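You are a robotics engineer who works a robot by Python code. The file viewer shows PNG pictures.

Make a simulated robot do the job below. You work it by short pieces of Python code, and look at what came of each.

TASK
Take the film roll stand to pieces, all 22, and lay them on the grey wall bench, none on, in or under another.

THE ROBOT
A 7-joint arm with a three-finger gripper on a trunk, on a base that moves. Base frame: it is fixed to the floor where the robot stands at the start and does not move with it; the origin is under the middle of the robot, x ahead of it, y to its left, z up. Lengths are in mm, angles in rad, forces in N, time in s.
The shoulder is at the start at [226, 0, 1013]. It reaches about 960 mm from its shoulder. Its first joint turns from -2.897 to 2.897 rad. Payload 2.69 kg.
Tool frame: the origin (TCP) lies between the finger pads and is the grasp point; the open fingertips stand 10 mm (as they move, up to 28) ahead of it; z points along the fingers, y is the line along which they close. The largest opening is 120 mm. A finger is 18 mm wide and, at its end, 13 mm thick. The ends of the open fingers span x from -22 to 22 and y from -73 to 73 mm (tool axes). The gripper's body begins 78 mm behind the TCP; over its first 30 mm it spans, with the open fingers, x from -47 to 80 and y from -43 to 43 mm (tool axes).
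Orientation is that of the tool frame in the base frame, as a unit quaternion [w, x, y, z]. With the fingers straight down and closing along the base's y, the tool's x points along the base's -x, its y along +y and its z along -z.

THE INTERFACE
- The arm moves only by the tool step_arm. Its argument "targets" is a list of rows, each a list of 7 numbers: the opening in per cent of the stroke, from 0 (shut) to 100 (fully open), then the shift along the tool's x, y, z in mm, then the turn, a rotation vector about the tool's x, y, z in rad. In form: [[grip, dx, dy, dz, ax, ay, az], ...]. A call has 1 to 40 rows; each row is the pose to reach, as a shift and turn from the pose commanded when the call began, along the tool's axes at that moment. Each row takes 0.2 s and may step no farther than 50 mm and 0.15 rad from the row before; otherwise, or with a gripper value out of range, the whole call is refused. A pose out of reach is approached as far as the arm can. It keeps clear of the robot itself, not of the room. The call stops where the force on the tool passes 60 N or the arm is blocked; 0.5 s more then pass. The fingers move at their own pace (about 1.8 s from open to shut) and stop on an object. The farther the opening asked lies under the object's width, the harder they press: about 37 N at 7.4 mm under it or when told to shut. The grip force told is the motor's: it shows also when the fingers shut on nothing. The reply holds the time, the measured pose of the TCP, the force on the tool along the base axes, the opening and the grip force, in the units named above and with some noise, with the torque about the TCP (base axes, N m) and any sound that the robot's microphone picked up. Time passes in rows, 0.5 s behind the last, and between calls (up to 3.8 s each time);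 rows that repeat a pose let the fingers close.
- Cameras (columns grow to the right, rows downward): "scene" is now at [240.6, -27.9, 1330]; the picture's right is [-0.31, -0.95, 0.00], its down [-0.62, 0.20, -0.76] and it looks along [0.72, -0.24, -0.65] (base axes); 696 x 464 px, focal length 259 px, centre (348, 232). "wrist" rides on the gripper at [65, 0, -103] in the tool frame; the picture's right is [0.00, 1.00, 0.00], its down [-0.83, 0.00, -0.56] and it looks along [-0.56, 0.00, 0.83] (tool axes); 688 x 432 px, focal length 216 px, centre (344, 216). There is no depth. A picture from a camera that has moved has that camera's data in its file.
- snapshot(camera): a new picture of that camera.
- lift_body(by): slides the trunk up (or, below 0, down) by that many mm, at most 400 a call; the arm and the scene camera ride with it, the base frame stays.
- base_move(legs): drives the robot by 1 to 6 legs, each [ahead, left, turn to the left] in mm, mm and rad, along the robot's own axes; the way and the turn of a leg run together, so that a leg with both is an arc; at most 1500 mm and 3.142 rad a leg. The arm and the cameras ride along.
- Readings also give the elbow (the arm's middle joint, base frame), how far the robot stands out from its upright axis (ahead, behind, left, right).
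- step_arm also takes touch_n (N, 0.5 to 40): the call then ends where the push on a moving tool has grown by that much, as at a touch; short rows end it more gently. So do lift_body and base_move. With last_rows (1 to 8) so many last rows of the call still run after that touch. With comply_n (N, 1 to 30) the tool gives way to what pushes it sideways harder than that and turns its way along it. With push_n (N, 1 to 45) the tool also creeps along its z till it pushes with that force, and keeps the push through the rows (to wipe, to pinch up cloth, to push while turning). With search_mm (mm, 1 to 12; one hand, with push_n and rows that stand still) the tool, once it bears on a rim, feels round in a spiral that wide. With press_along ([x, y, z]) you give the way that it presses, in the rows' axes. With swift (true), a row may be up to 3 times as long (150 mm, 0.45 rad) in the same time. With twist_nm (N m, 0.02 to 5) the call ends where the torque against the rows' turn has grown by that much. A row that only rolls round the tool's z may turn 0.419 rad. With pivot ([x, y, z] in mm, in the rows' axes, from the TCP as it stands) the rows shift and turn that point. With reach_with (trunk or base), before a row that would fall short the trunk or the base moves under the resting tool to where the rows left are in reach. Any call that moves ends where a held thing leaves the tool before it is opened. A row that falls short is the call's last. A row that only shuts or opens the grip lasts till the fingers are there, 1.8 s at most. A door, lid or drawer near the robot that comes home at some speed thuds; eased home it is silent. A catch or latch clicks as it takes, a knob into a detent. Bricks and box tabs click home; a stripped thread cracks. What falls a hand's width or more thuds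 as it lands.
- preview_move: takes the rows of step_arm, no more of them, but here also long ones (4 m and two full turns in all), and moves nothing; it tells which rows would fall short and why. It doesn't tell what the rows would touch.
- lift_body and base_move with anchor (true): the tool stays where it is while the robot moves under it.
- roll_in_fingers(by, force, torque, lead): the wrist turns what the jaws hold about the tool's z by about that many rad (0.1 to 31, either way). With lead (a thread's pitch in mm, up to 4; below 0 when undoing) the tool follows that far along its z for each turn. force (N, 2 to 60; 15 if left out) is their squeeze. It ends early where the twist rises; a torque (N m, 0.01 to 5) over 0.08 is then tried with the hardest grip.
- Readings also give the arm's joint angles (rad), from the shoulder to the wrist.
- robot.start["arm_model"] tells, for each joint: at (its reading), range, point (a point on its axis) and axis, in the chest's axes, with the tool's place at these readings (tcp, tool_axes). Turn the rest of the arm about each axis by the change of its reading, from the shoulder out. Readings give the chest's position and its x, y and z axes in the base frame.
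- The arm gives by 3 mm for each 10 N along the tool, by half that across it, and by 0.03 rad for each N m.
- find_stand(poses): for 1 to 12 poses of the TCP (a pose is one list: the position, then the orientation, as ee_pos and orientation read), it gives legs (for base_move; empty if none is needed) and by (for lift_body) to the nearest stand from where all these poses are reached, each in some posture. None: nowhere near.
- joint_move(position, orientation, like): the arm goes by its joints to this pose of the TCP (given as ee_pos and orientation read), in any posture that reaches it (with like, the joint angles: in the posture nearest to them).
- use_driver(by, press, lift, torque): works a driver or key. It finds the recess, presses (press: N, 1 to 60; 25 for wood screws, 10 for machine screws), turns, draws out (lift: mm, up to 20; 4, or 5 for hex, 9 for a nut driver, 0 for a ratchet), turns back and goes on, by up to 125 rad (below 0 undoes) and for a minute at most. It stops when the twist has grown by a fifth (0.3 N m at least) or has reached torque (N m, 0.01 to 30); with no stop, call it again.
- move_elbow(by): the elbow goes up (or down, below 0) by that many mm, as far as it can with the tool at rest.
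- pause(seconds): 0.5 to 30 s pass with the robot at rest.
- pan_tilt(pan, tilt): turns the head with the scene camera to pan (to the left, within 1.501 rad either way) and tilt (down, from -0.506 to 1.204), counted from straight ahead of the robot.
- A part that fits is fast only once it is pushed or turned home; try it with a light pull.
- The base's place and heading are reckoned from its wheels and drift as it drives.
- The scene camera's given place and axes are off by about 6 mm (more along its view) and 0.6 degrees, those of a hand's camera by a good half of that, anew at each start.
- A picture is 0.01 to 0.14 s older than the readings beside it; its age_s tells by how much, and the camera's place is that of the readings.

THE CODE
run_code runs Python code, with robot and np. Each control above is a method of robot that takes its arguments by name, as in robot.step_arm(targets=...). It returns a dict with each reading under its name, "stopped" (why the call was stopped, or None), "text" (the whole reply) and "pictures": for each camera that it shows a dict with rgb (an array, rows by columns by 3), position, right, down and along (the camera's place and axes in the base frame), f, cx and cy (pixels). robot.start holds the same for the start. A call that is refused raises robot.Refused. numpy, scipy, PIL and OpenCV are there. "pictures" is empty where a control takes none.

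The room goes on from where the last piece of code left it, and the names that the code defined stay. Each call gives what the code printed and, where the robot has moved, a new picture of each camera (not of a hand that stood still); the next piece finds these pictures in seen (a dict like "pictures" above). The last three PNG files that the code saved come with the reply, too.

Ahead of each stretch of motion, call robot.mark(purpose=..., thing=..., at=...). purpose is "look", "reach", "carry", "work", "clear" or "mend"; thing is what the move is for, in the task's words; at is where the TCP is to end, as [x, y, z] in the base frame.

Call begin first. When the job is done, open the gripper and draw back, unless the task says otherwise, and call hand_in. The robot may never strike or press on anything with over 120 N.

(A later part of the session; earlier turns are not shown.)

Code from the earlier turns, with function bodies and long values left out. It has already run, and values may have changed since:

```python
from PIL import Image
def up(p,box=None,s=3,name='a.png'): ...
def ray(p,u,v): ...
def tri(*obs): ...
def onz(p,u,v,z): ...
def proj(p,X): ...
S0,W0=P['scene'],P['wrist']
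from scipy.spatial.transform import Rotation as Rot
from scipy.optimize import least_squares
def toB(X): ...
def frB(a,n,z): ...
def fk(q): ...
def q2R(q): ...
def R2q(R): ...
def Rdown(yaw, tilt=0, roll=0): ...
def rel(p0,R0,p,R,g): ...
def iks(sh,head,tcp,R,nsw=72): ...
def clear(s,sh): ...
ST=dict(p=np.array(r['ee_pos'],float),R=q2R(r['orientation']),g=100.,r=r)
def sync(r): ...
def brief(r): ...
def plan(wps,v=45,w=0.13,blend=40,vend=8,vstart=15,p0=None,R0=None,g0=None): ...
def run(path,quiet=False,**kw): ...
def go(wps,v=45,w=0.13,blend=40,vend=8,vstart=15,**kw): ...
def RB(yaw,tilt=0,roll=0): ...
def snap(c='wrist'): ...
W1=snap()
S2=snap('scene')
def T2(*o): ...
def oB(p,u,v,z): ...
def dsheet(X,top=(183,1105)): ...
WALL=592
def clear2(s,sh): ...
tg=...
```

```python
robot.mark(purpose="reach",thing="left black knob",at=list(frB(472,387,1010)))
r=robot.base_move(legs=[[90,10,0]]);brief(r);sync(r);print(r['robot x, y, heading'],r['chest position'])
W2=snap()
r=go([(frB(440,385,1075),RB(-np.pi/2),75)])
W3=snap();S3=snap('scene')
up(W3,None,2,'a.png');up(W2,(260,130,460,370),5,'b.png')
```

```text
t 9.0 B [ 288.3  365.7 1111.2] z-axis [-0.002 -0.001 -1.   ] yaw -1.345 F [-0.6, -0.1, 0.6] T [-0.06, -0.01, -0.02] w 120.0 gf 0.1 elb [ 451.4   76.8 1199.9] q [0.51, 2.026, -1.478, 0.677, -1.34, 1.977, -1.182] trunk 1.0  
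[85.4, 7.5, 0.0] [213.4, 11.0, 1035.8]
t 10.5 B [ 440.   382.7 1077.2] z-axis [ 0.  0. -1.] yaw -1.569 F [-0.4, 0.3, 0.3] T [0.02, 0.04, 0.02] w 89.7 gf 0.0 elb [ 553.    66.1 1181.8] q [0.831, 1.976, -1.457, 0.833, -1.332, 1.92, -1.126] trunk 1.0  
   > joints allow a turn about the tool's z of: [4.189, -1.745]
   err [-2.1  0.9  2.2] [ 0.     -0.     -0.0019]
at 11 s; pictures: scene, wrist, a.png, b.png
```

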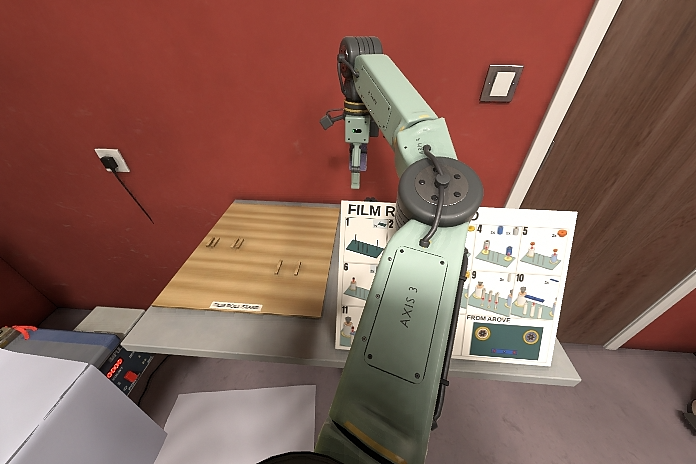

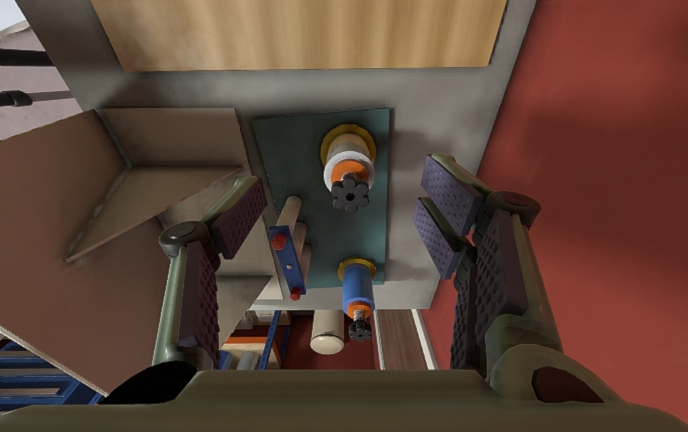

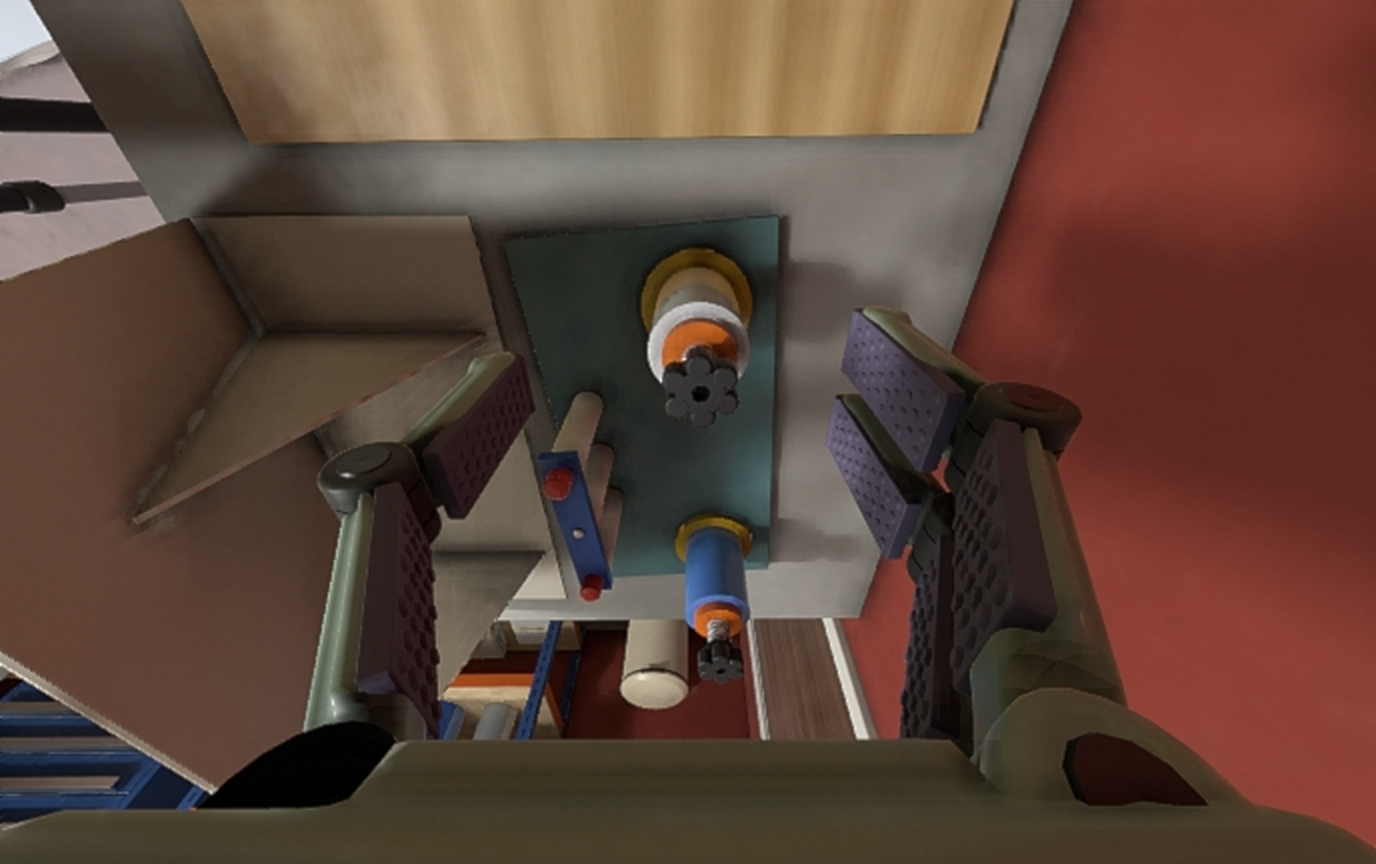

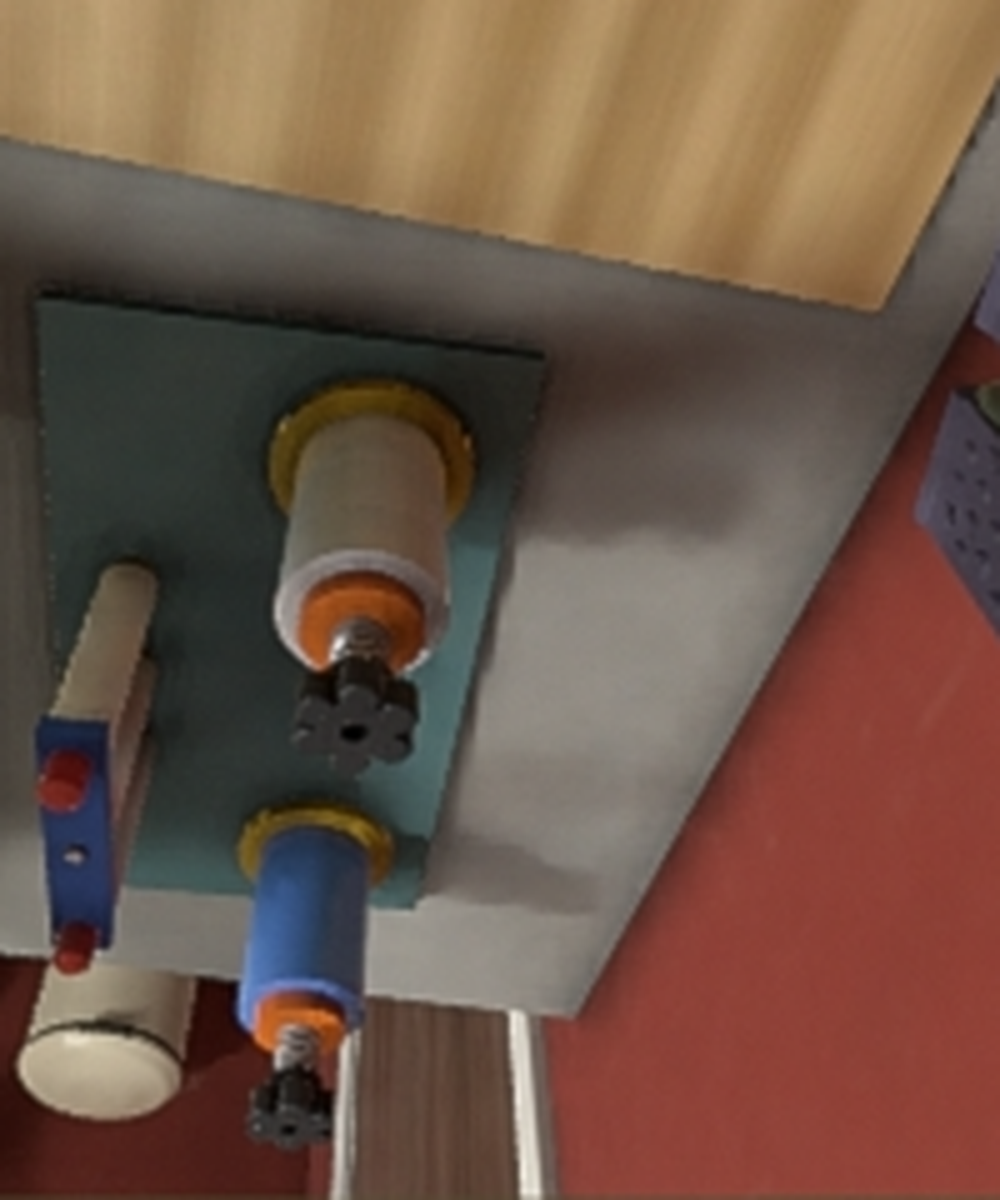

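```python
from PIL import ImageDraw
def zoom(p,box,s,name,pts=None,gam=0.75,grid=10):
    a=np.asarray(p['rgb']).astype(float)/255
    im=Image.fromarray((a**gam*255).astype(np.uint8)).crop(box)
    im=im.resize((int(im.width*s),int(im.height*s)),Image.BICUBIC);d=ImageDraw.Draw(im)
    if grid:
        for u in range((box[0]//grid+1)*grid,box[2],grid):
            x=(u-box[0])*s;d.line([x,0,x,8],fill=(255,255,0));d.text((x+2,8),str(u),fill=(255,255,0))
        for v in range((box[1]//grid+1)*grid,box[3],grid):
            y=(v-box[1])*s;d.line([0,y,8,y],fill=(255,255,0));d.text((10,y-5),str(v),fill=(255,255,0))
    for q in (pts or []):
        x,y=(q[0]-box[0])*s,(q[1]-box[1])*s;d.ellipse([x-1.2,y-1.2,x+1.2,y+1.2],fill=(0,255,0) if len(q)<3 else q[2])
    im.save(name)
zoom(W3,(305,105,405,225),10,'a.png');zoom(W3,(255,185,395,350),8,'b.png')
zoom(W0,(0,60,110,200),8,'c.png')
def jac(q):
    pts,axs,t,R=fk(q);return np.vstack([np.cross(axs,t-pts).T/1000,axs.T]),t,R
def simik(q,chest,head,path,Wt=np.ones(7)):
    Rc=Rot.from_euler('z',head).as_matrix();q=np.array(q,float);out=[]
    for p,R,g in path:
        for it in range(6):
            J,t,Rq=jac(q);e=np.concatenate([(Rc.T@(p-chest)-t)/1000,Rot.from_matrix(Rc.T@R@Rq.T).as_rotvec()])
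            Wm=np.diag(1/Wt);q=q+Wm@J.T@np.linalg.solve(J@Wm@J.T+1e-8*np.eye(6),e*(0.5 if it<3 else 1))
        out.append((q.copy(),Rc@fk(q)[0][3]+chest))
    return out
pp=plan([(np.array(r['ee_pos']),RB(-np.pi/2),75)],p0=frB(288.3,365.7,1111.2),R0=RB(-1.345),v=10)
o=simik([0.51,2.026,-1.478,0.677,-1.34,1.977,-1.182],np.array([213.4,11,1035.8]),0,pp);print(o[-1][0].round(3),toB(o[-1][1]))
```

```text
[ 0.83   1.977 -1.458  0.832 -1.332  1.92  -1.127] [ 553.1   65.1 1181.5]
at 11 s; pictures: a.png, b.png, c.png
```

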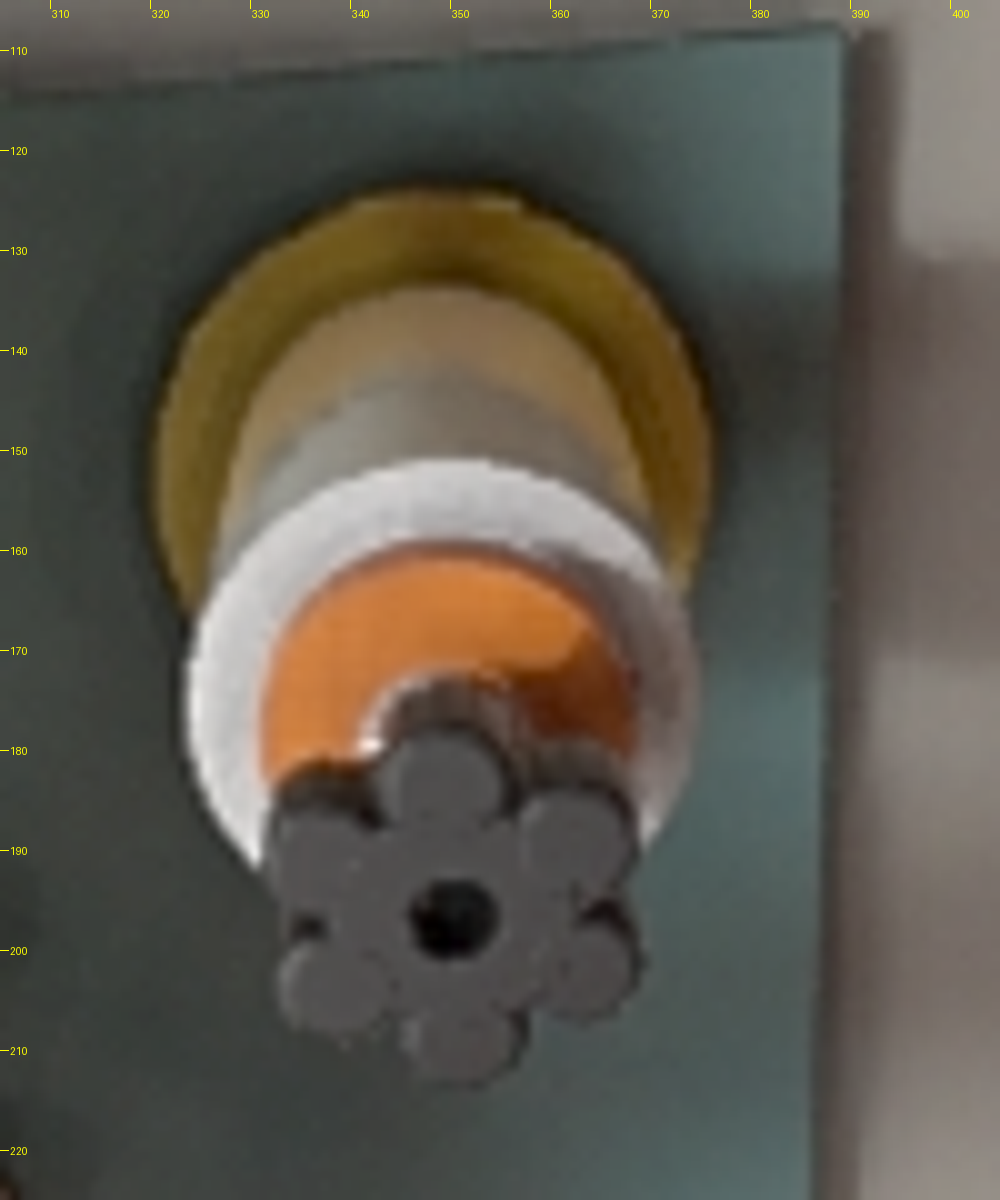

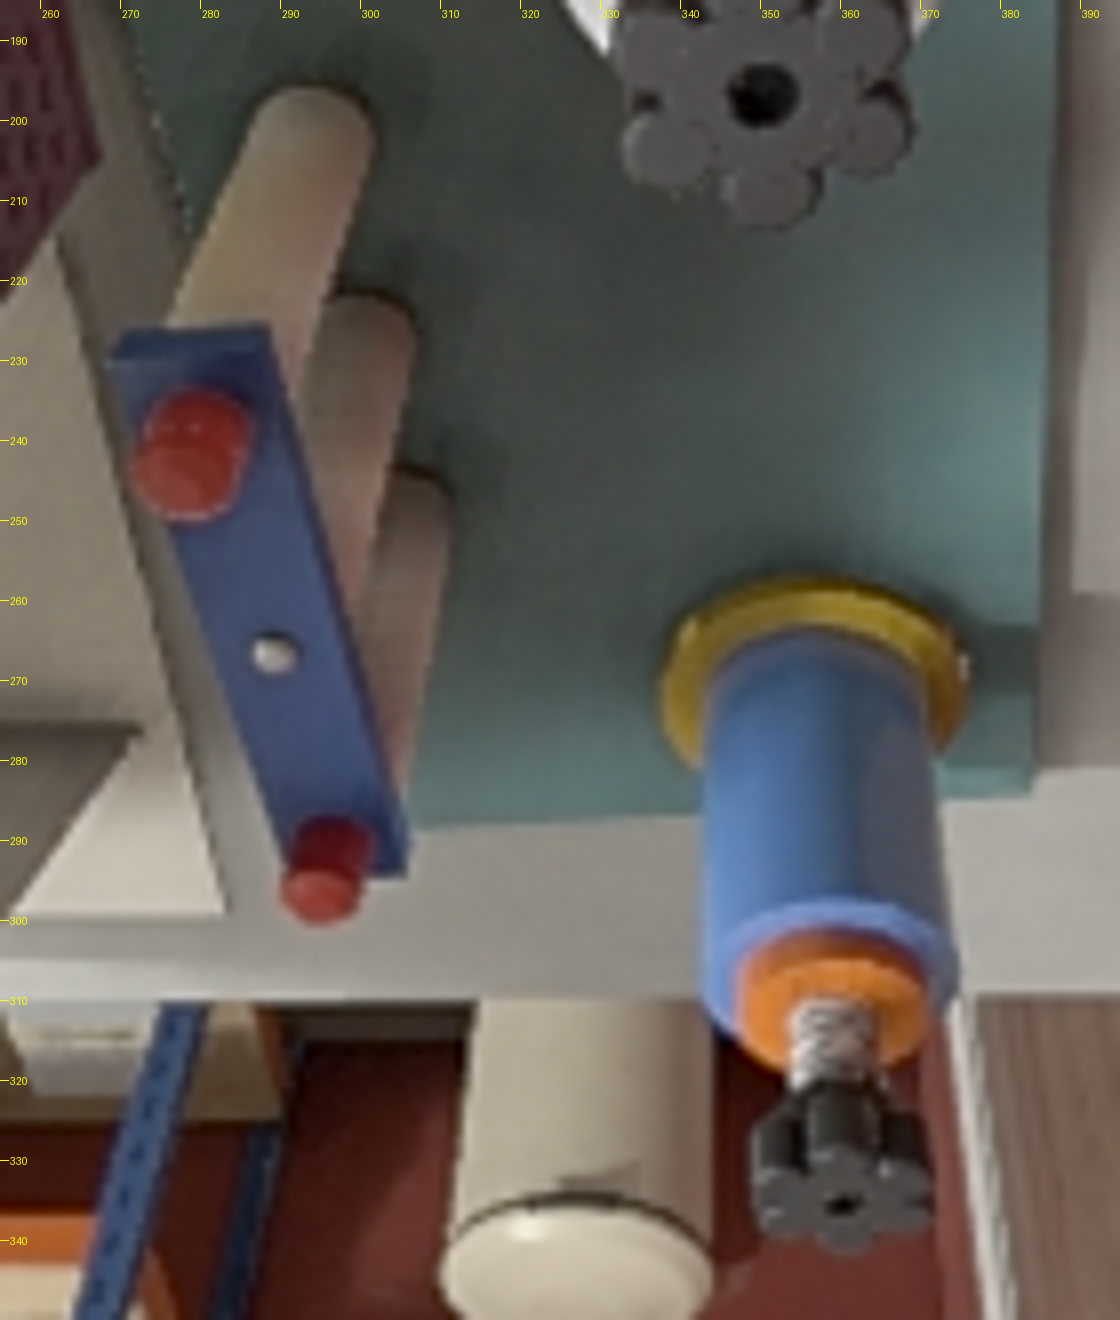

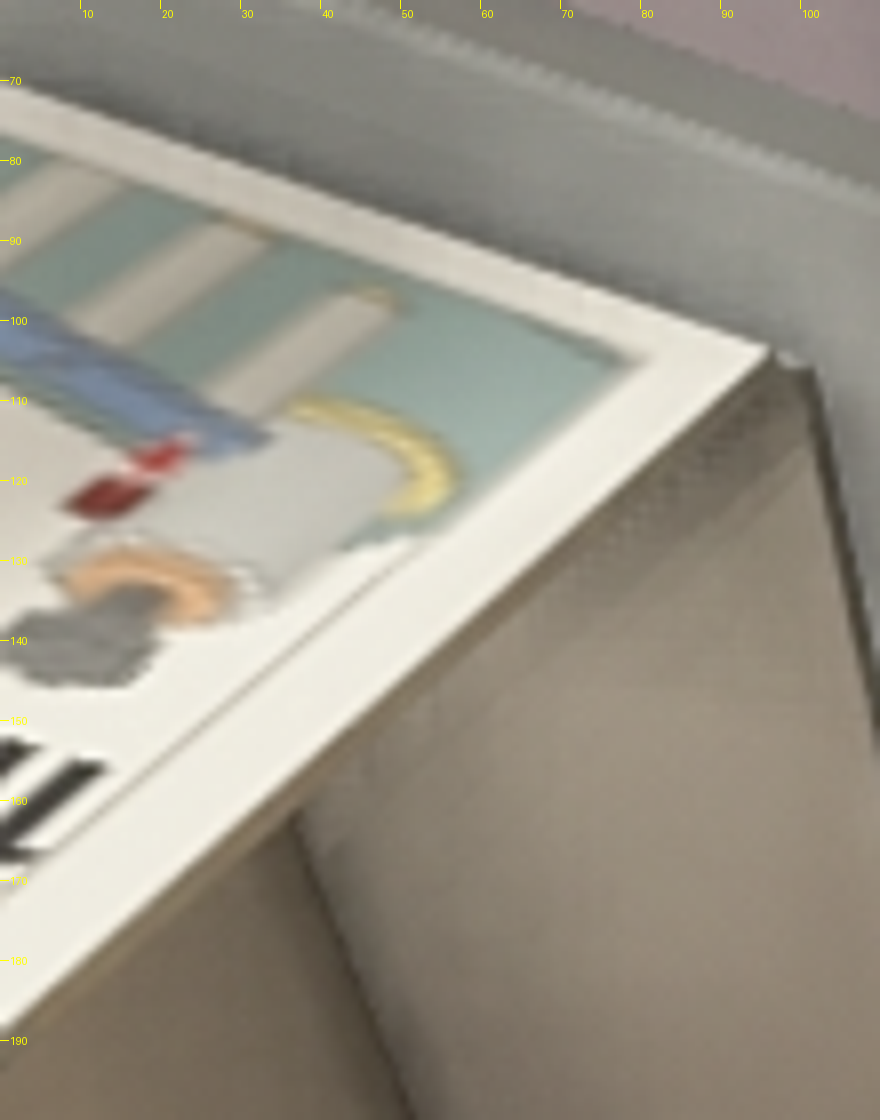

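```python
W0['tcp']=np.array(robot.start['ee_pos']);W0['R']=q2R(robot.start['orientation'])
def camcorr(p,c,dB=None):
    A=np.array([p['right'],p['down'],p['along']]).T
    U_,_,V_=np.linalg.svd(A);A=U_@V_
    pos=np.array(p['position'])+A@c[:3];A=A@Rot.from_rotvec(c[3:6]).as_matrix()
    if dB is not None:
        Rz=Rot.from_euler('z',dB[2]).as_matrix();ctr=np.array([800,-300,0.]);pos=Rz@(pos-ctr)+ctr+np.array([dB[0],dB[1],0]);A=Rz@A
    q=dict(p);q.update(position=pos,right=A[:,0],down=A[:,1],along=A[:,2]);return q
VIEW=dict(W0=(W0,0),W1=(W1,0),W2=(W2,1),W3=(W3,1))
OBS=dict(
 boardFR=dict(W0=(148.75,177.5),W1=(225,125),W3=(124.3,71.5)),
 footBL=dict(W0=(128,237),W1=(302.5,165),W3=(235,108)),
 footFL=dict(W0=(101.3,106.2),W1=(187.4,141.6),W3=(96,108.5)),
 p1=dict(W1=(313.1,177.4),W3=(251.5,120.5),W2=(267.6,189.8)),
 p2=dict(W1=(416.6,190),W3=(389.3,107.8),W2=(369,201)),
 p4=dict(W1=(375,307),W3=(384,284.5),W2=(343,311.8)),
 knobL=dict(W1=(390.7,264.6),W2=(330.6,276.4),W3=(350.3,196.9)),
 knobR=dict(W1=(359.6,350.7),W2=(317.8,355.8),W3=(360.3,335.4)),
 mid=dict(W1=(319.3,292.9),W2=(275.2,301),W3=(289.3,266.7)),
 cap1=dict(W1=(321.4,279.7),W2=(272.2,288.4),W3=(278,244.5)),
 cap2=dict(W1=(317,315.7),W2=(274.4,321.4),W3=(295,297)),
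 boardBR=dict(W2=(436.6,192.4),W3=(489,66)),
 rib=dict(W0=(58,217),W1=(291,205),W3=(243.5,167)),
 benchBR=dict(W1=(404.5,330),W2=(375,333.6),W3=(430,309)))
def BA(cur=1,verbose=True):
    names=list(OBS);gs=sorted({g for _,g in VIEW.values()}-{cur})
    X0=[tri(*[(VIEW[k][0],*uv) for k,uv in OBS[n].items()])[0] for n in names]
    def un(x): return x[:6],{g:x[6+3*i:9+3*i] for i,g in enumerate(gs)},x[6+3*len(gs):].reshape(-1,3)
    def f(x):
        c,dB,X=un(x);cams={k:camcorr(p,c,dB.get(g)) for k,(p,g) in VIEW.items()}
        res=[(proj(cams[k],X[i])-uv)/0.5 for i,n in enumerate(names) for k,uv in OBS[n].items()]
        res.append(c/np.array([2,2,3,.005,.005,.005]))
        for g in gs: res.append(dB[g]/np.array([6,6,.008])/(1 if max(g,cur)<2 else 5))
        return np.concatenate(res)
    s=least_squares(f,np.concatenate([np.zeros(6+3*len(gs)),np.ravel(X0)]),loss='soft_l1',x_scale='jac')
    c,dB,X=un(s.x);sd=np.sqrt(np.diag(np.linalg.pinv(s.jac.T@s.jac)))
    if verbose:
        print('c',c.round(4),'sd',sd[:6].round(4),dB,'rms px',np.sqrt(np.mean(s.fun**2))*.5)
        for i,n in enumerate(names): print(n,toB(X[i]),sd[6+3*len(gs)+3*i:][:3].round(1))
    return c,dB,dict(zip(names,X))
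CC,DB,PT=BA()
```

```text
c [ 1.8911  1.4736  2.2963 -0.0031 -0.0028  0.0047] sd [2.3492 2.1665 3.2678 0.0034 0.0033 0.0048] {0: array([ 1.24584385e+00,  1.54532848e+00, -1.33577730e-03])} rms px 0.3072699547482502
boardFR [377.7 111.9 855.4] [0.9 0.6 5.1]
footBL [419.7 234.9 849.5] [1.5 1.  5.1]
footFL [419.5  45.4 849.9] [0.7 0.7 5.2]
p1 [433.9 257.2 857.4] [2.1 1.2 4.9]
p2 [418.7 446.  853.3] [2.8 2.  5. ]
p4 [768.7 472.8 864.2] [ 2.8 11.1  9. ]
knobL [476.6 390.3 997. ] [2.2 2.2 4.4]
knobR [ 719.6  409.3 1001.2] [2.7 7.7 5.7]
mid [609.5 306.2 961.4] [2.4 3.5 5.1]
cap1 [556.4 302.3 974. ] [2.1 2.6 4.7]
cap2 [660.  310.5 974.6] [2.7 4.5 5.3]
boardBR [372.7 562.7 853.5] [3.6 2.3 4.8]
rib [502.5 225.7 852.6] [1.1 1.6 5.3]
benchBR [864.5 595.7 861.6] [ 3.2 17.4 10.9]
at 11 s; pictures: none, as the robot has not moved
```

```python
def tp(p,x): return p['tcp']+p['R']@np.array(x,float)
tips=[(9,-60,10),(-9,-60,10),(22,60,10),(4,60,10),(-4,60,10),(-22,60,10)]
for nm,c in (('given',np.zeros(6)),('fit',CC)):
    q=camcorr(W0,c);print(nm,W0['R'].T@(q['position']-W0['tcp']),[proj(q,tp(W0,t)).round(1) for t in tips])
q=camcorr(W0,CC);pts=[proj(q,tp(W0,t)) for t in tips]
zoom(W0,(190,170,260,240),12,'a.png',pts,gam=0.6);zoom(W0,(430,150,510,250),12,'b.png',pts,gam=0.6)
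```

```text
given [  63.5   -1.5 -101.5] [array([240.1, 185.9]), array([247.7, 212.5]), array([457.9, 165. ]), array([448.6, 194.7]), array([445. , 206.4]), array([437.6, 230.1])]
fit [  61.00866757    0.40763035 -100.41603437] [array([235.2, 182.6]), array([243.6, 209.8]), array([457.2, 159.8]), array([447.9, 190.5]), array([444.3, 202.6]), array([437., 227.])]
at 11 s; pictures: a.png, b.png
```

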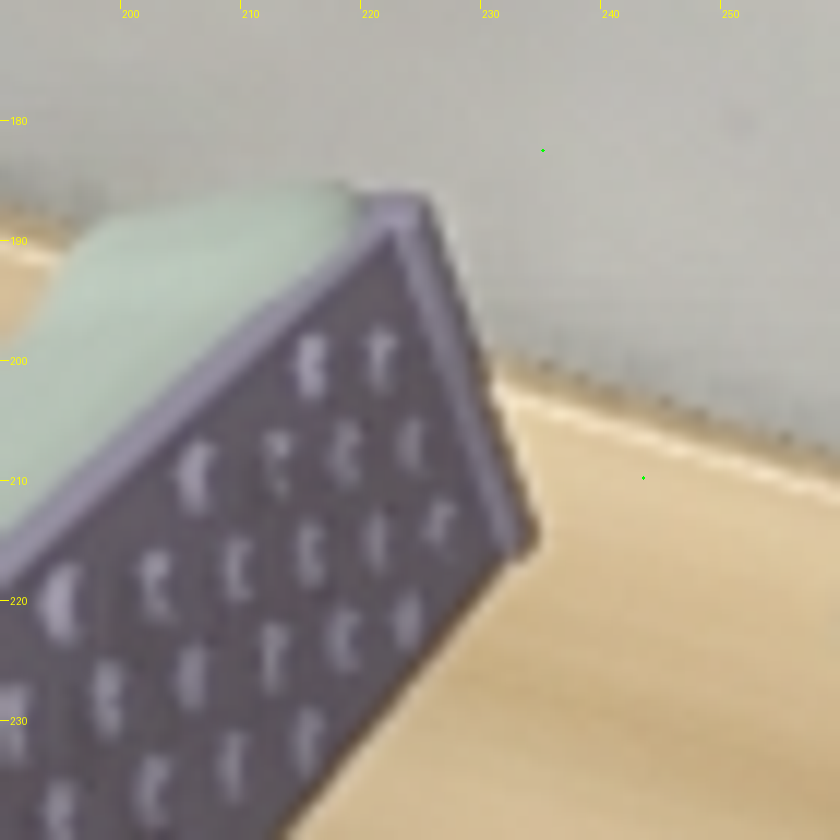

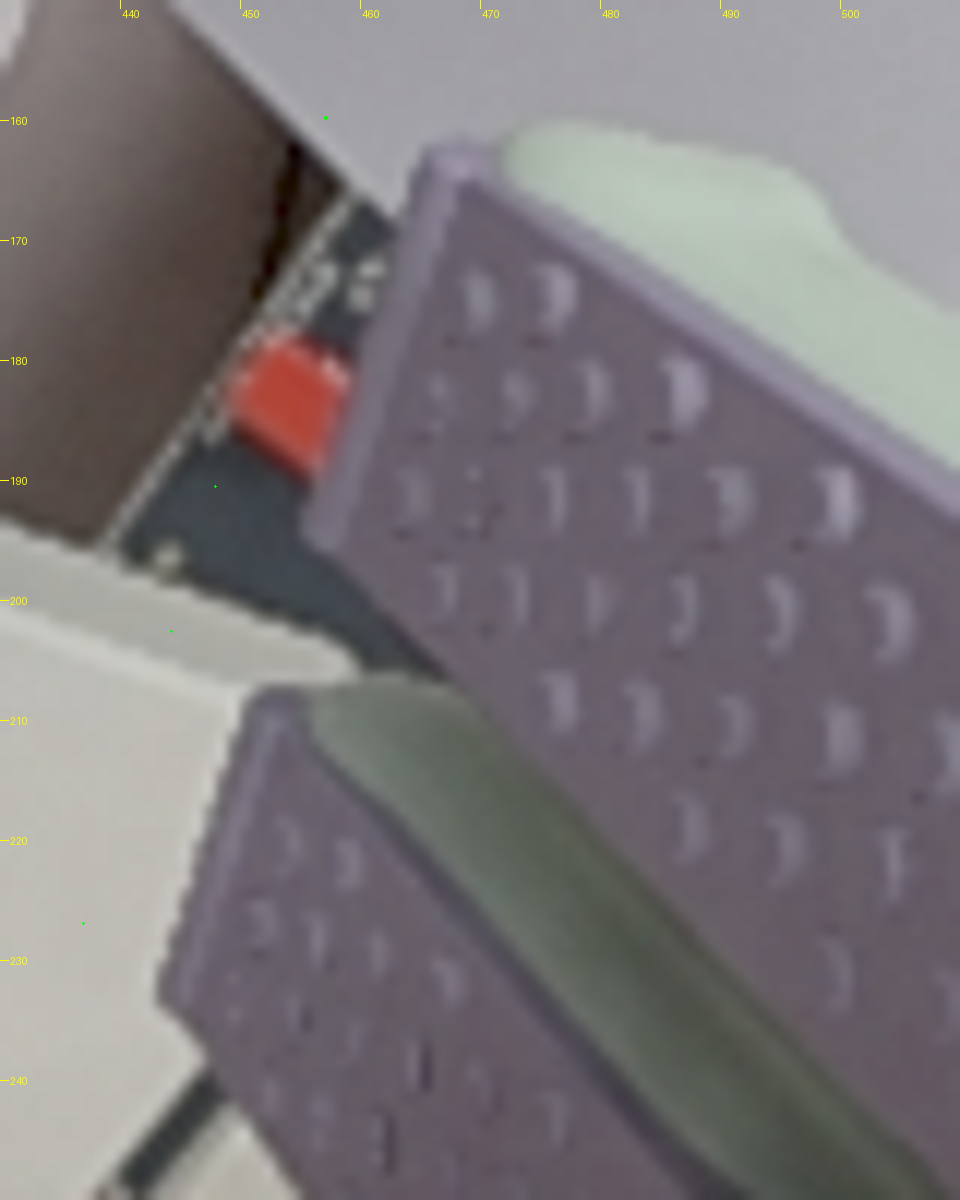

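```python
TIPUV=np.array([(225.5,186),(235.5,215.5),(465.5,161.5),(455,194.5),(450.5,207),(442.5,233.5)])
def BA(cur=1,verbose=True,usetips=True,freef=False):
    names=list(OBS);gs=sorted({g for _,g in VIEW.values()}-{cur})
    X0=[tri(*[(VIEW[k][0],*uv) for k,uv in OBS[n].items()])[0] for n in names]
    def un(x): return x[:7],{g:x[7+3*i:10+3*i] for i,g in enumerate(gs)},x[7+3*len(gs):].reshape(-1,3)
    def f(x):
        c,dB,X=un(x);cams={k:camcorr(p,c,dB.get(g)) for k,(p,g) in VIEW.items()}
        for q in cams.values(): q['f']=q['f']*(1+c[6])
        res=[(proj(cams[k],X[i])-uv)/0.5 for i,n in enumerate(names) for k,uv in OBS[n].items()]
        res.append(c/np.array([4,4,15,.007,.007,.007,0.1 if freef else 1e-5]))
        if usetips:
            q=camcorr(W0,c);q['f']=q['f']*(1+c[6]);res+= [(proj(q,tp(W0,t))-uv)/1.0 for t,uv in zip(tips,TIPUV)]
        for g in gs: res.append(dB[g]/np.array([6,6,.008])/(1 if max(g,cur)<2 else 5))
        return np.concatenate(res)
    s=least_squares(f,np.concatenate([np.zeros(7+3*len(gs)),np.ravel(X0)]),x_scale='jac')
    c,dB,X=un(s.x);sd=np.sqrt(np.diag(np.linalg.pinv(s.jac.T@s.jac)))
    q=camcorr(W0,c)
    print('c',c.round(4),'sd',sd[:7].round(4),dB,'cost',s.cost,'cam in tool',(W0['R'].T@(q['position']-W0['tcp'])).round(1))
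    if verbose:
        for i,n in enumerate(names): print(n,toB(X[i]),sd[7+3*len(gs)+3*i:][:3].round(1))
    return c,dB,dict(zip(names,X))
BA(verbose=False,usetips=False);BA(verbose=False,usetips=False,freef=True);BA(verbose=False,freef=True)
CC,DB,PT=BA()
```

```text
c [ 4.1996e+00  4.1710e-01  4.9103e+00 -2.7000e-03 -3.5000e-03  7.7000e-03
  0.0000e+00] sd [2.2484e+00 3.7218e+00 5.9865e+00 3.3000e-03 3.1000e-03 4.3000e-03
 0.0000e+00] {0: array([ 0.82166424,  1.9910578 , -0.00223429])} cost 14.619898336087003 cam in tool [ 60.4   2.7 -97.7]
c [ 2.9714  0.0718  1.6973 -0.0051 -0.0049  0.0068  0.0096] sd [2.6640e+00 3.7430e+00 7.0451e+00 4.4000e-03 3.5000e-03 4.4000e-03
 1.1200e-02] {0: array([ 1.26534631,  1.90072758, -0.00252441])} cost 14.24797336747594 cam in tool [  62.5    1.5 -100.1]
c [ 2.7887e+00 -1.2928e+00  1.1352e+01  1.1000e-03 -5.4000e-03  7.8000e-03
 -2.3000e-03] sd [0.5374 0.3961 0.8769 0.0024 0.0033 0.0027 0.0061] {0: array([ 1.09314291,  1.55791762, -0.00160379])} cost 16.61218278706786 cam in tool [ 58.3   1.3 -91.4]
c [ 2.88420e+00 -1.30080e+00  1.10649e+01  1.20000e-03 -6.20000e-03
  8.10000e-03 -0.00000e+00] sd [0.4729 0.3962 0.4345 0.0024 0.0027 0.0026 0.    ] {0: array([ 1.09524097,  1.58583197, -0.0017704 ])} cost 16.682859138911983 cam in tool [ 58.4   1.4 -91.6]
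boardFR [377.5 112.1 846.2] [0.6 0.5 1.7]
footBL [420.2 235.1 840.1] [0.6 0.6 1.8]
footFL [419.1  45.6 840.8] [0.6 0.6 1.8]
p1 [434.7 257.2 847.4] [1.  0.7 2.3]
p2 [420.3 446.4 843.3] [0.9 1.1 2.6]
p4 [774.  472.3 850.6] [1.5 8.4 6.4]
knobL [479.2 390.6 986.4] [0.5 1.1 1.6]
knobR [724.3 408.7 989.2] [1.7 6.  3.3]
mid [612.  305.4 950.3] [1.5 2.4 2.5]
cap1 [558.6 301.9 963.4] [1.2 1.6 2. ]
cap2 [663.6 309.4 962.7] [1.9 3.3 2.7]
boardBR [374.7 563.6 843.7] [1.6 1.2 2.6]
rib [502.9 225.1 843.1] [0.6 0.7 2. ]
benchBR [872.5 596.5 846.5] [ 1.6 14.6  8.5]
at 11 s; pictures: none, as the robot has not moved
```

```python
def cam(p,g=None): return camcorr(p,CC,DB.get(g) if g is not None else None)
def circ(q,a,n,z,r,N=90): return [proj(q,frB(a+r*np.cos(t),n+r*np.sin(t),z)) for t in np.linspace(0,2*np.pi,N,endpoint=False)]
def fitcirc(obs,x0,fix={}):
    """obs: list of (cam,u,v) on a horizontal circle; params a,n,z,r"""
    keys=['a','n','z','r'];fr=[i for i,k in enumerate(keys) if k not in fix]
    def full(x):
        y=np.array([fix.get(k,x0[i]) for i,k in enumerate(keys)],float);y[fr]=x;return y
    def f(x):
        a,n,z,r_=full(x);o=[]
        for q,u,v in obs:
            oo,d=ray(q,u,v);X=oo+d*(z-oo[2])/d[2];o.append(np.linalg.norm(X-frB(a,n,z))-r_)
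        return o
    s=least_squares(f,np.array(x0,float)[fr]);return full(s.x).round(1),np.round(s.fun,1)
c3=cam(W3);c2=cam(W2);c1=cam(W1,0);c0=cam(W0,0)
def tipz(p,uvs):
    q=cam(p);o=[]
    for (u,v),x in uvs:
        oo,d=ray(q,u,v);oo=p['R'].T@(oo-p['tcp']);d=p['R'].T@d;o.append((oo+d*(x-oo[0])/d[0]).round(1))
    return o
print(tipz(W3,[((257.5,176.5),9),((267.7,204.5),-9),((427,154),22),((420.5,185),4),((418,197.5),-4),((412.5,222),-22)]))
fx=dict(a=479.2,n=390.6)
print('disc',fitcirc([(c3,320,151),(c3,376.3,149),(c3,348,124.5)],[479,390,860,40],fx),fitcirc([(c3,320,151),(c3,376.3,149),(c3,348,124.5)],[479,390,860,40],dict(z=858)))
print('rolltop',fitcirc([(c3,323.6,175),(c3,374.7,175),(c3,349.5,151),(c3,331,191.5)],[479,390,930,28],fx))
print('conetop',fitcirc([(c3,331,178),(c3,368.7,177),(c3,349.5,160.7)],[479,390,940,20],fx))
print('knob',fitcirc([(c3,349.3,179),(c3,351.5,213.6),(c3,332.8,205),(c3,367.7,186)],[479,390,986,20],fx))
st=[(858,40),(854,40),(858,28),(935,28),(943,20),(935,20),(964,9),(964,13),(971,13),(971,20),(986.4,20)]
def ov(q,a,n,st): return [pt for z,r_ in st for pt in circ(q,a,n,z,r_,50)]
zoom(c2,(305,195,365,295),12,'a.png',ov(c2,479.2,390.6,st));zoom(c0,(0,270,110,410),9,'b.png',ov(c0,479.2,390.6,st));zoom(c3,(330,250,385,345),12,'c.png',ov(c3,724.3,408.7,st))
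```

```text
[array([  9. , -48.6,  27.9]), array([ -9. , -45.6,  26. ]), array([22. , 48.2, 27. ]), array([ 4. , 47.6, 25.5]), array([-4. , 47.4, 24.8]), array([-22. ,  46.9,  24.5])]
disc (array([479.2, 390.6, 858.7,  40.8]), array([ 0.2, -0.2, -0. ])) (array([479.4, 390.4, 858. ,  40.9]), array([0., 0., 0.]))
rolltop (array([479.2, 390.6, 937.3,  29.1]), array([ 0.3, -0.1, -0.1, -0.1]))
conetop (array([479.2, 390.6, 945. ,  21. ]), array([-0.5,  0.5,  0. ]))
knob (array([479.2, 390.6, 986.5,  19.1]), array([-0.5, -0.1, -0. ,  0.7]))
at 11 s; pictures: a.png, b.png, c.png
```

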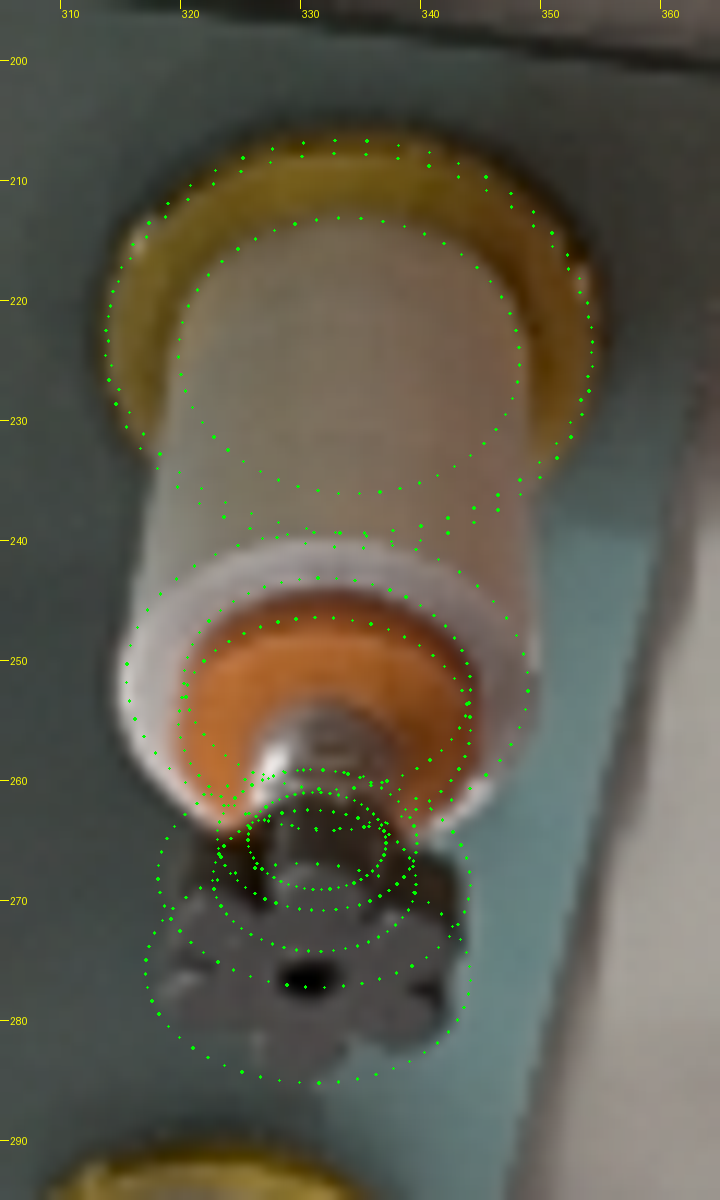

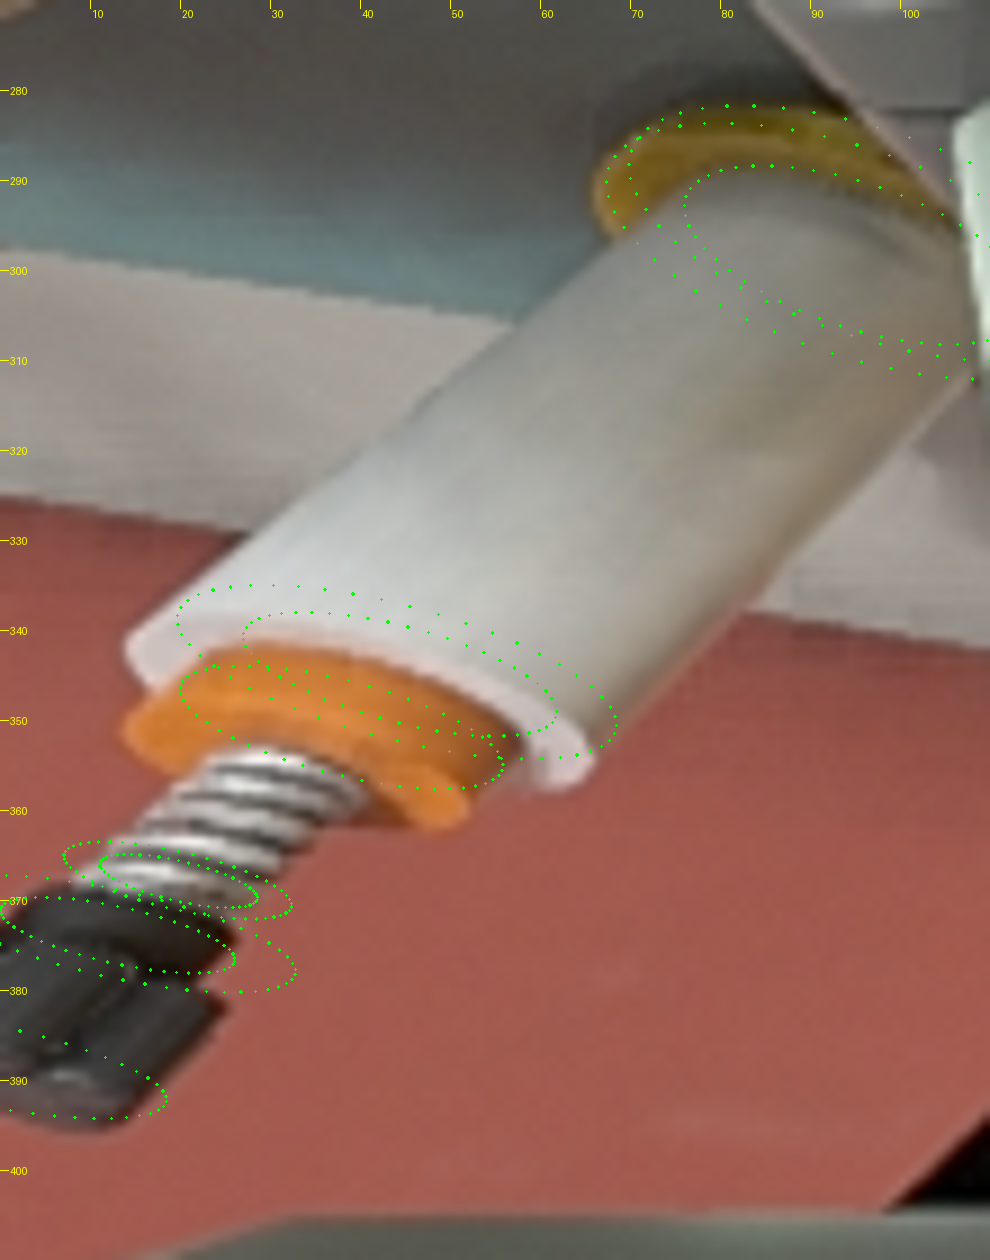

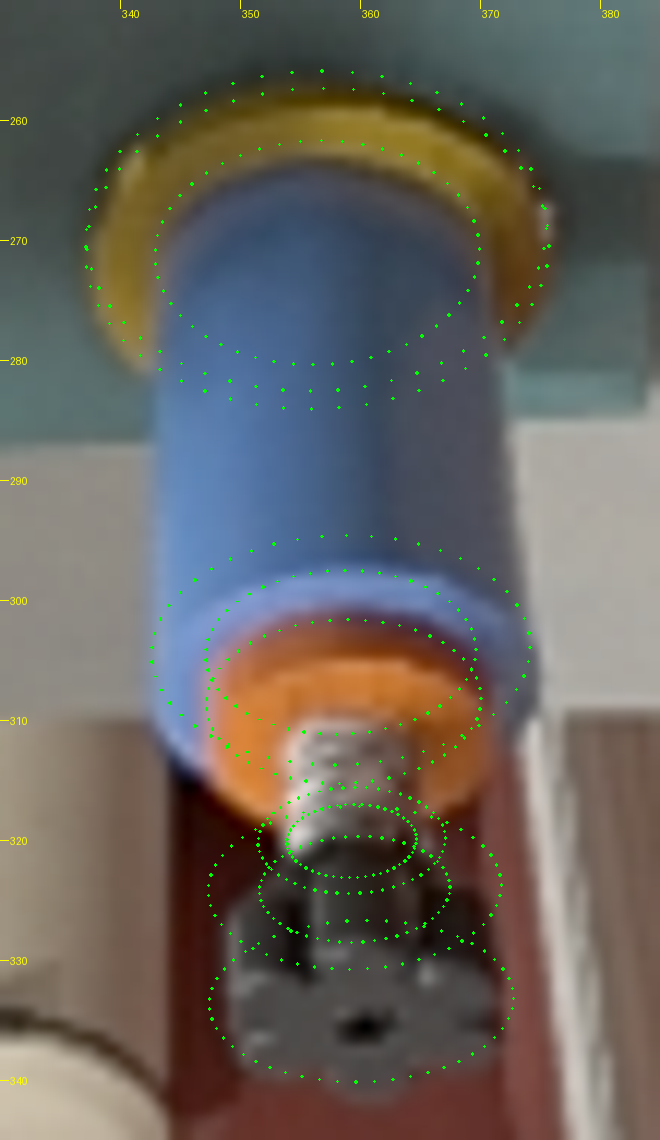

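```python
def resync():
    ST['p']=np.array(ST['r']['ee_pos'],float)
def G(w): return float(np.clip(w/1.2,0,100))
Y0=-np.pi/2
SL=np.array([479.2,390.6])
resync()
r=go([(frB(*SL,1035),RB(Y0),G(52)),(frB(*SL,999),RB(Y0),G(50))],blend=25)
W4=snap();c4=cam(W4)
print(r['chest position'],r['robot x, y, heading'])
zoom(c4,(250,110,450,310),6,'a.png',ov(c4,*SL,[(986.4,19),(949,21),(939,29)]))
```

```text
t 11.9 B [479.3 390.3 997.2] z-axis [ 0.  0. -1.] yaw -1.569 F [0.2, 0.0, -0.6] T [-0.01, 0.02, -0.03] w 51.0 gf 0.0 elb [ 601.6   62.6 1143.4] q [0.955, 1.864, -1.484, 0.986, -1.368, 1.803, -1.124] trunk 1.0  
   > joints allow a turn about the tool's z of: [4.189, -1.745]
   err [-0.3 -0.  -1.8] [ 0.      0.     -0.0019]
[213.6, 11.0, 1035.9] [85.8, 7.5, 0.0]
at 12 s; pictures: scene, wrist, a.png
```

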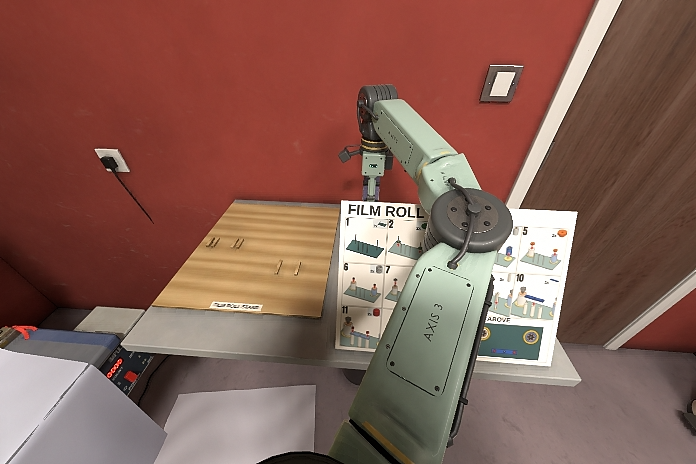

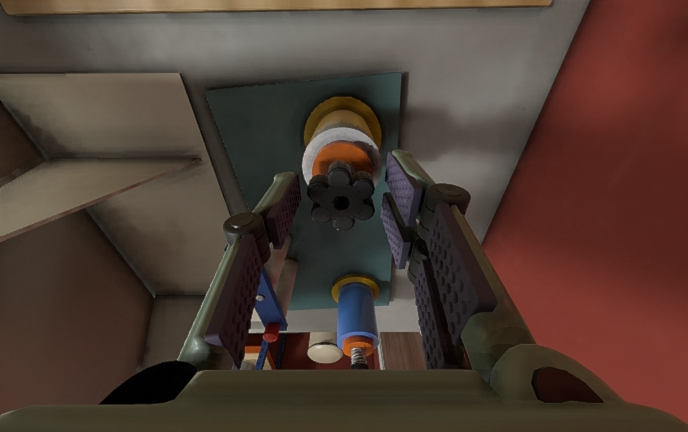

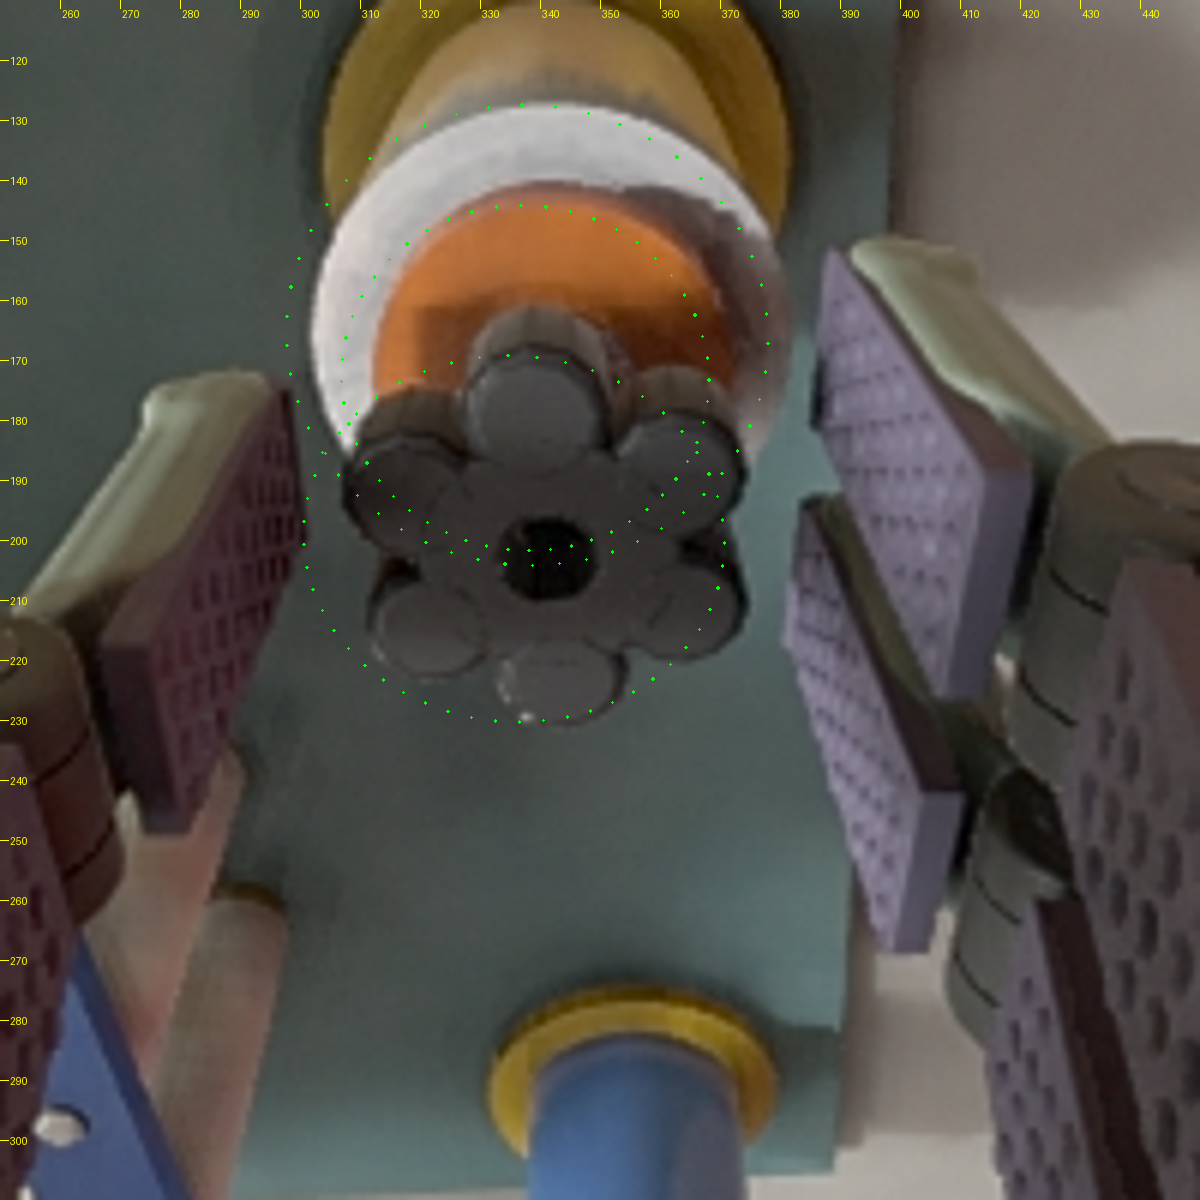

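```python
rr=robot.snapshot(camera='wrist');print(rr.keys());print(rr['text'])
for k,p in (('W1',W1),('W2',W2),('W3',W3),('W4',W4),('now',dict(rr['pictures']['wrist'],tcp=W4['tcp'],R=W4['R']))):
    print(k,(p['R'].T@(p['position']-p['tcp'])).round(1),p['position'],p['along'])
```

```text
dict_keys(['stopped', 'text', 'taken', 'pictures'])
taken
W1 [  63.2   -0.5 -100.7] [ 859.7  -20.5 1213.1] [-0.0852 -0.5491 -0.8314]
W2 [  65.     1.  -101.1] [ 949.1   -8.3 1212.2] [-0.084  -0.5506 -0.8306]
W3 [  64.8    0.2 -101. ] [ 922.2 -159.6 1178.2] [-0.2027 -0.5157 -0.8324]
W4 [  64.2    2.6 -101.1] [ 916.8 -200.4 1098.3] [-0.2027 -0.5164 -0.8319]
now [  64.2    2.6 -101.1] [ 916.8 -200.4 1098.3] [-0.2027 -0.5164 -0.8319]
at 12 s; pictures: none, as the robot has not moved
```

```python
print(r['pictures'].keys())
for k,p in list(r['pictures'].items())+list(seen.items()): print(k,p['position'],p['age_s'])
p=r['pictures'].get('wrist')
if p: print((q2R(r['orientation']).T@(p['position']-r['ee_pos'])).round(1))
r2=robot.pause(seconds=0.5);brief(r2);print(r['ee_pos'],r2['ee_pos'],r2['chest position'],r2['robot x, y, heading'],r2['orientation'])
p=robot.snapshot(camera='wrist')['pictures']['wrist'];print(p['position'],(q2R(r2['orientation']).T@(p['position']-r2['ee_pos'])).round(1))
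print(fk(r2['joint angles'])[2]+r2['chest position'])
```

```text
dict_keys([])
scene [ 329.6  -16.4 1354.7] 0.048
wrist [ 916.8 -200.4 1098.3] 0.035
t 12.4 B [479.2 390.4 997.5] z-axis [ 0.  0. -1.] yaw -1.569 F [0.8, -0.4, 0.4] T [0.01, 0.01, 0.04] w 51.0 gf 0.0 elb [ 599.8   62.3 1144.6] q [0.953, 1.864, -1.484, 0.986, -1.368, 1.803, -1.124] trunk 1.0  
   > mean force: [0.17, 0.34, -0.18]
[890.9, -259.2, 997.2] [891.1, -259.1, 997.5] [213.7, 11.0, 1035.8] [85.9, 7.5, 0.0] [0.0, 0.826, 0.563, 0.0]
[ 916.9 -200.4 1098.6] [  64.1    2.6 -101.1]
[ 891.52347919 -258.90858829  996.52981451]
at 12 s; pictures: scene, wrist
```

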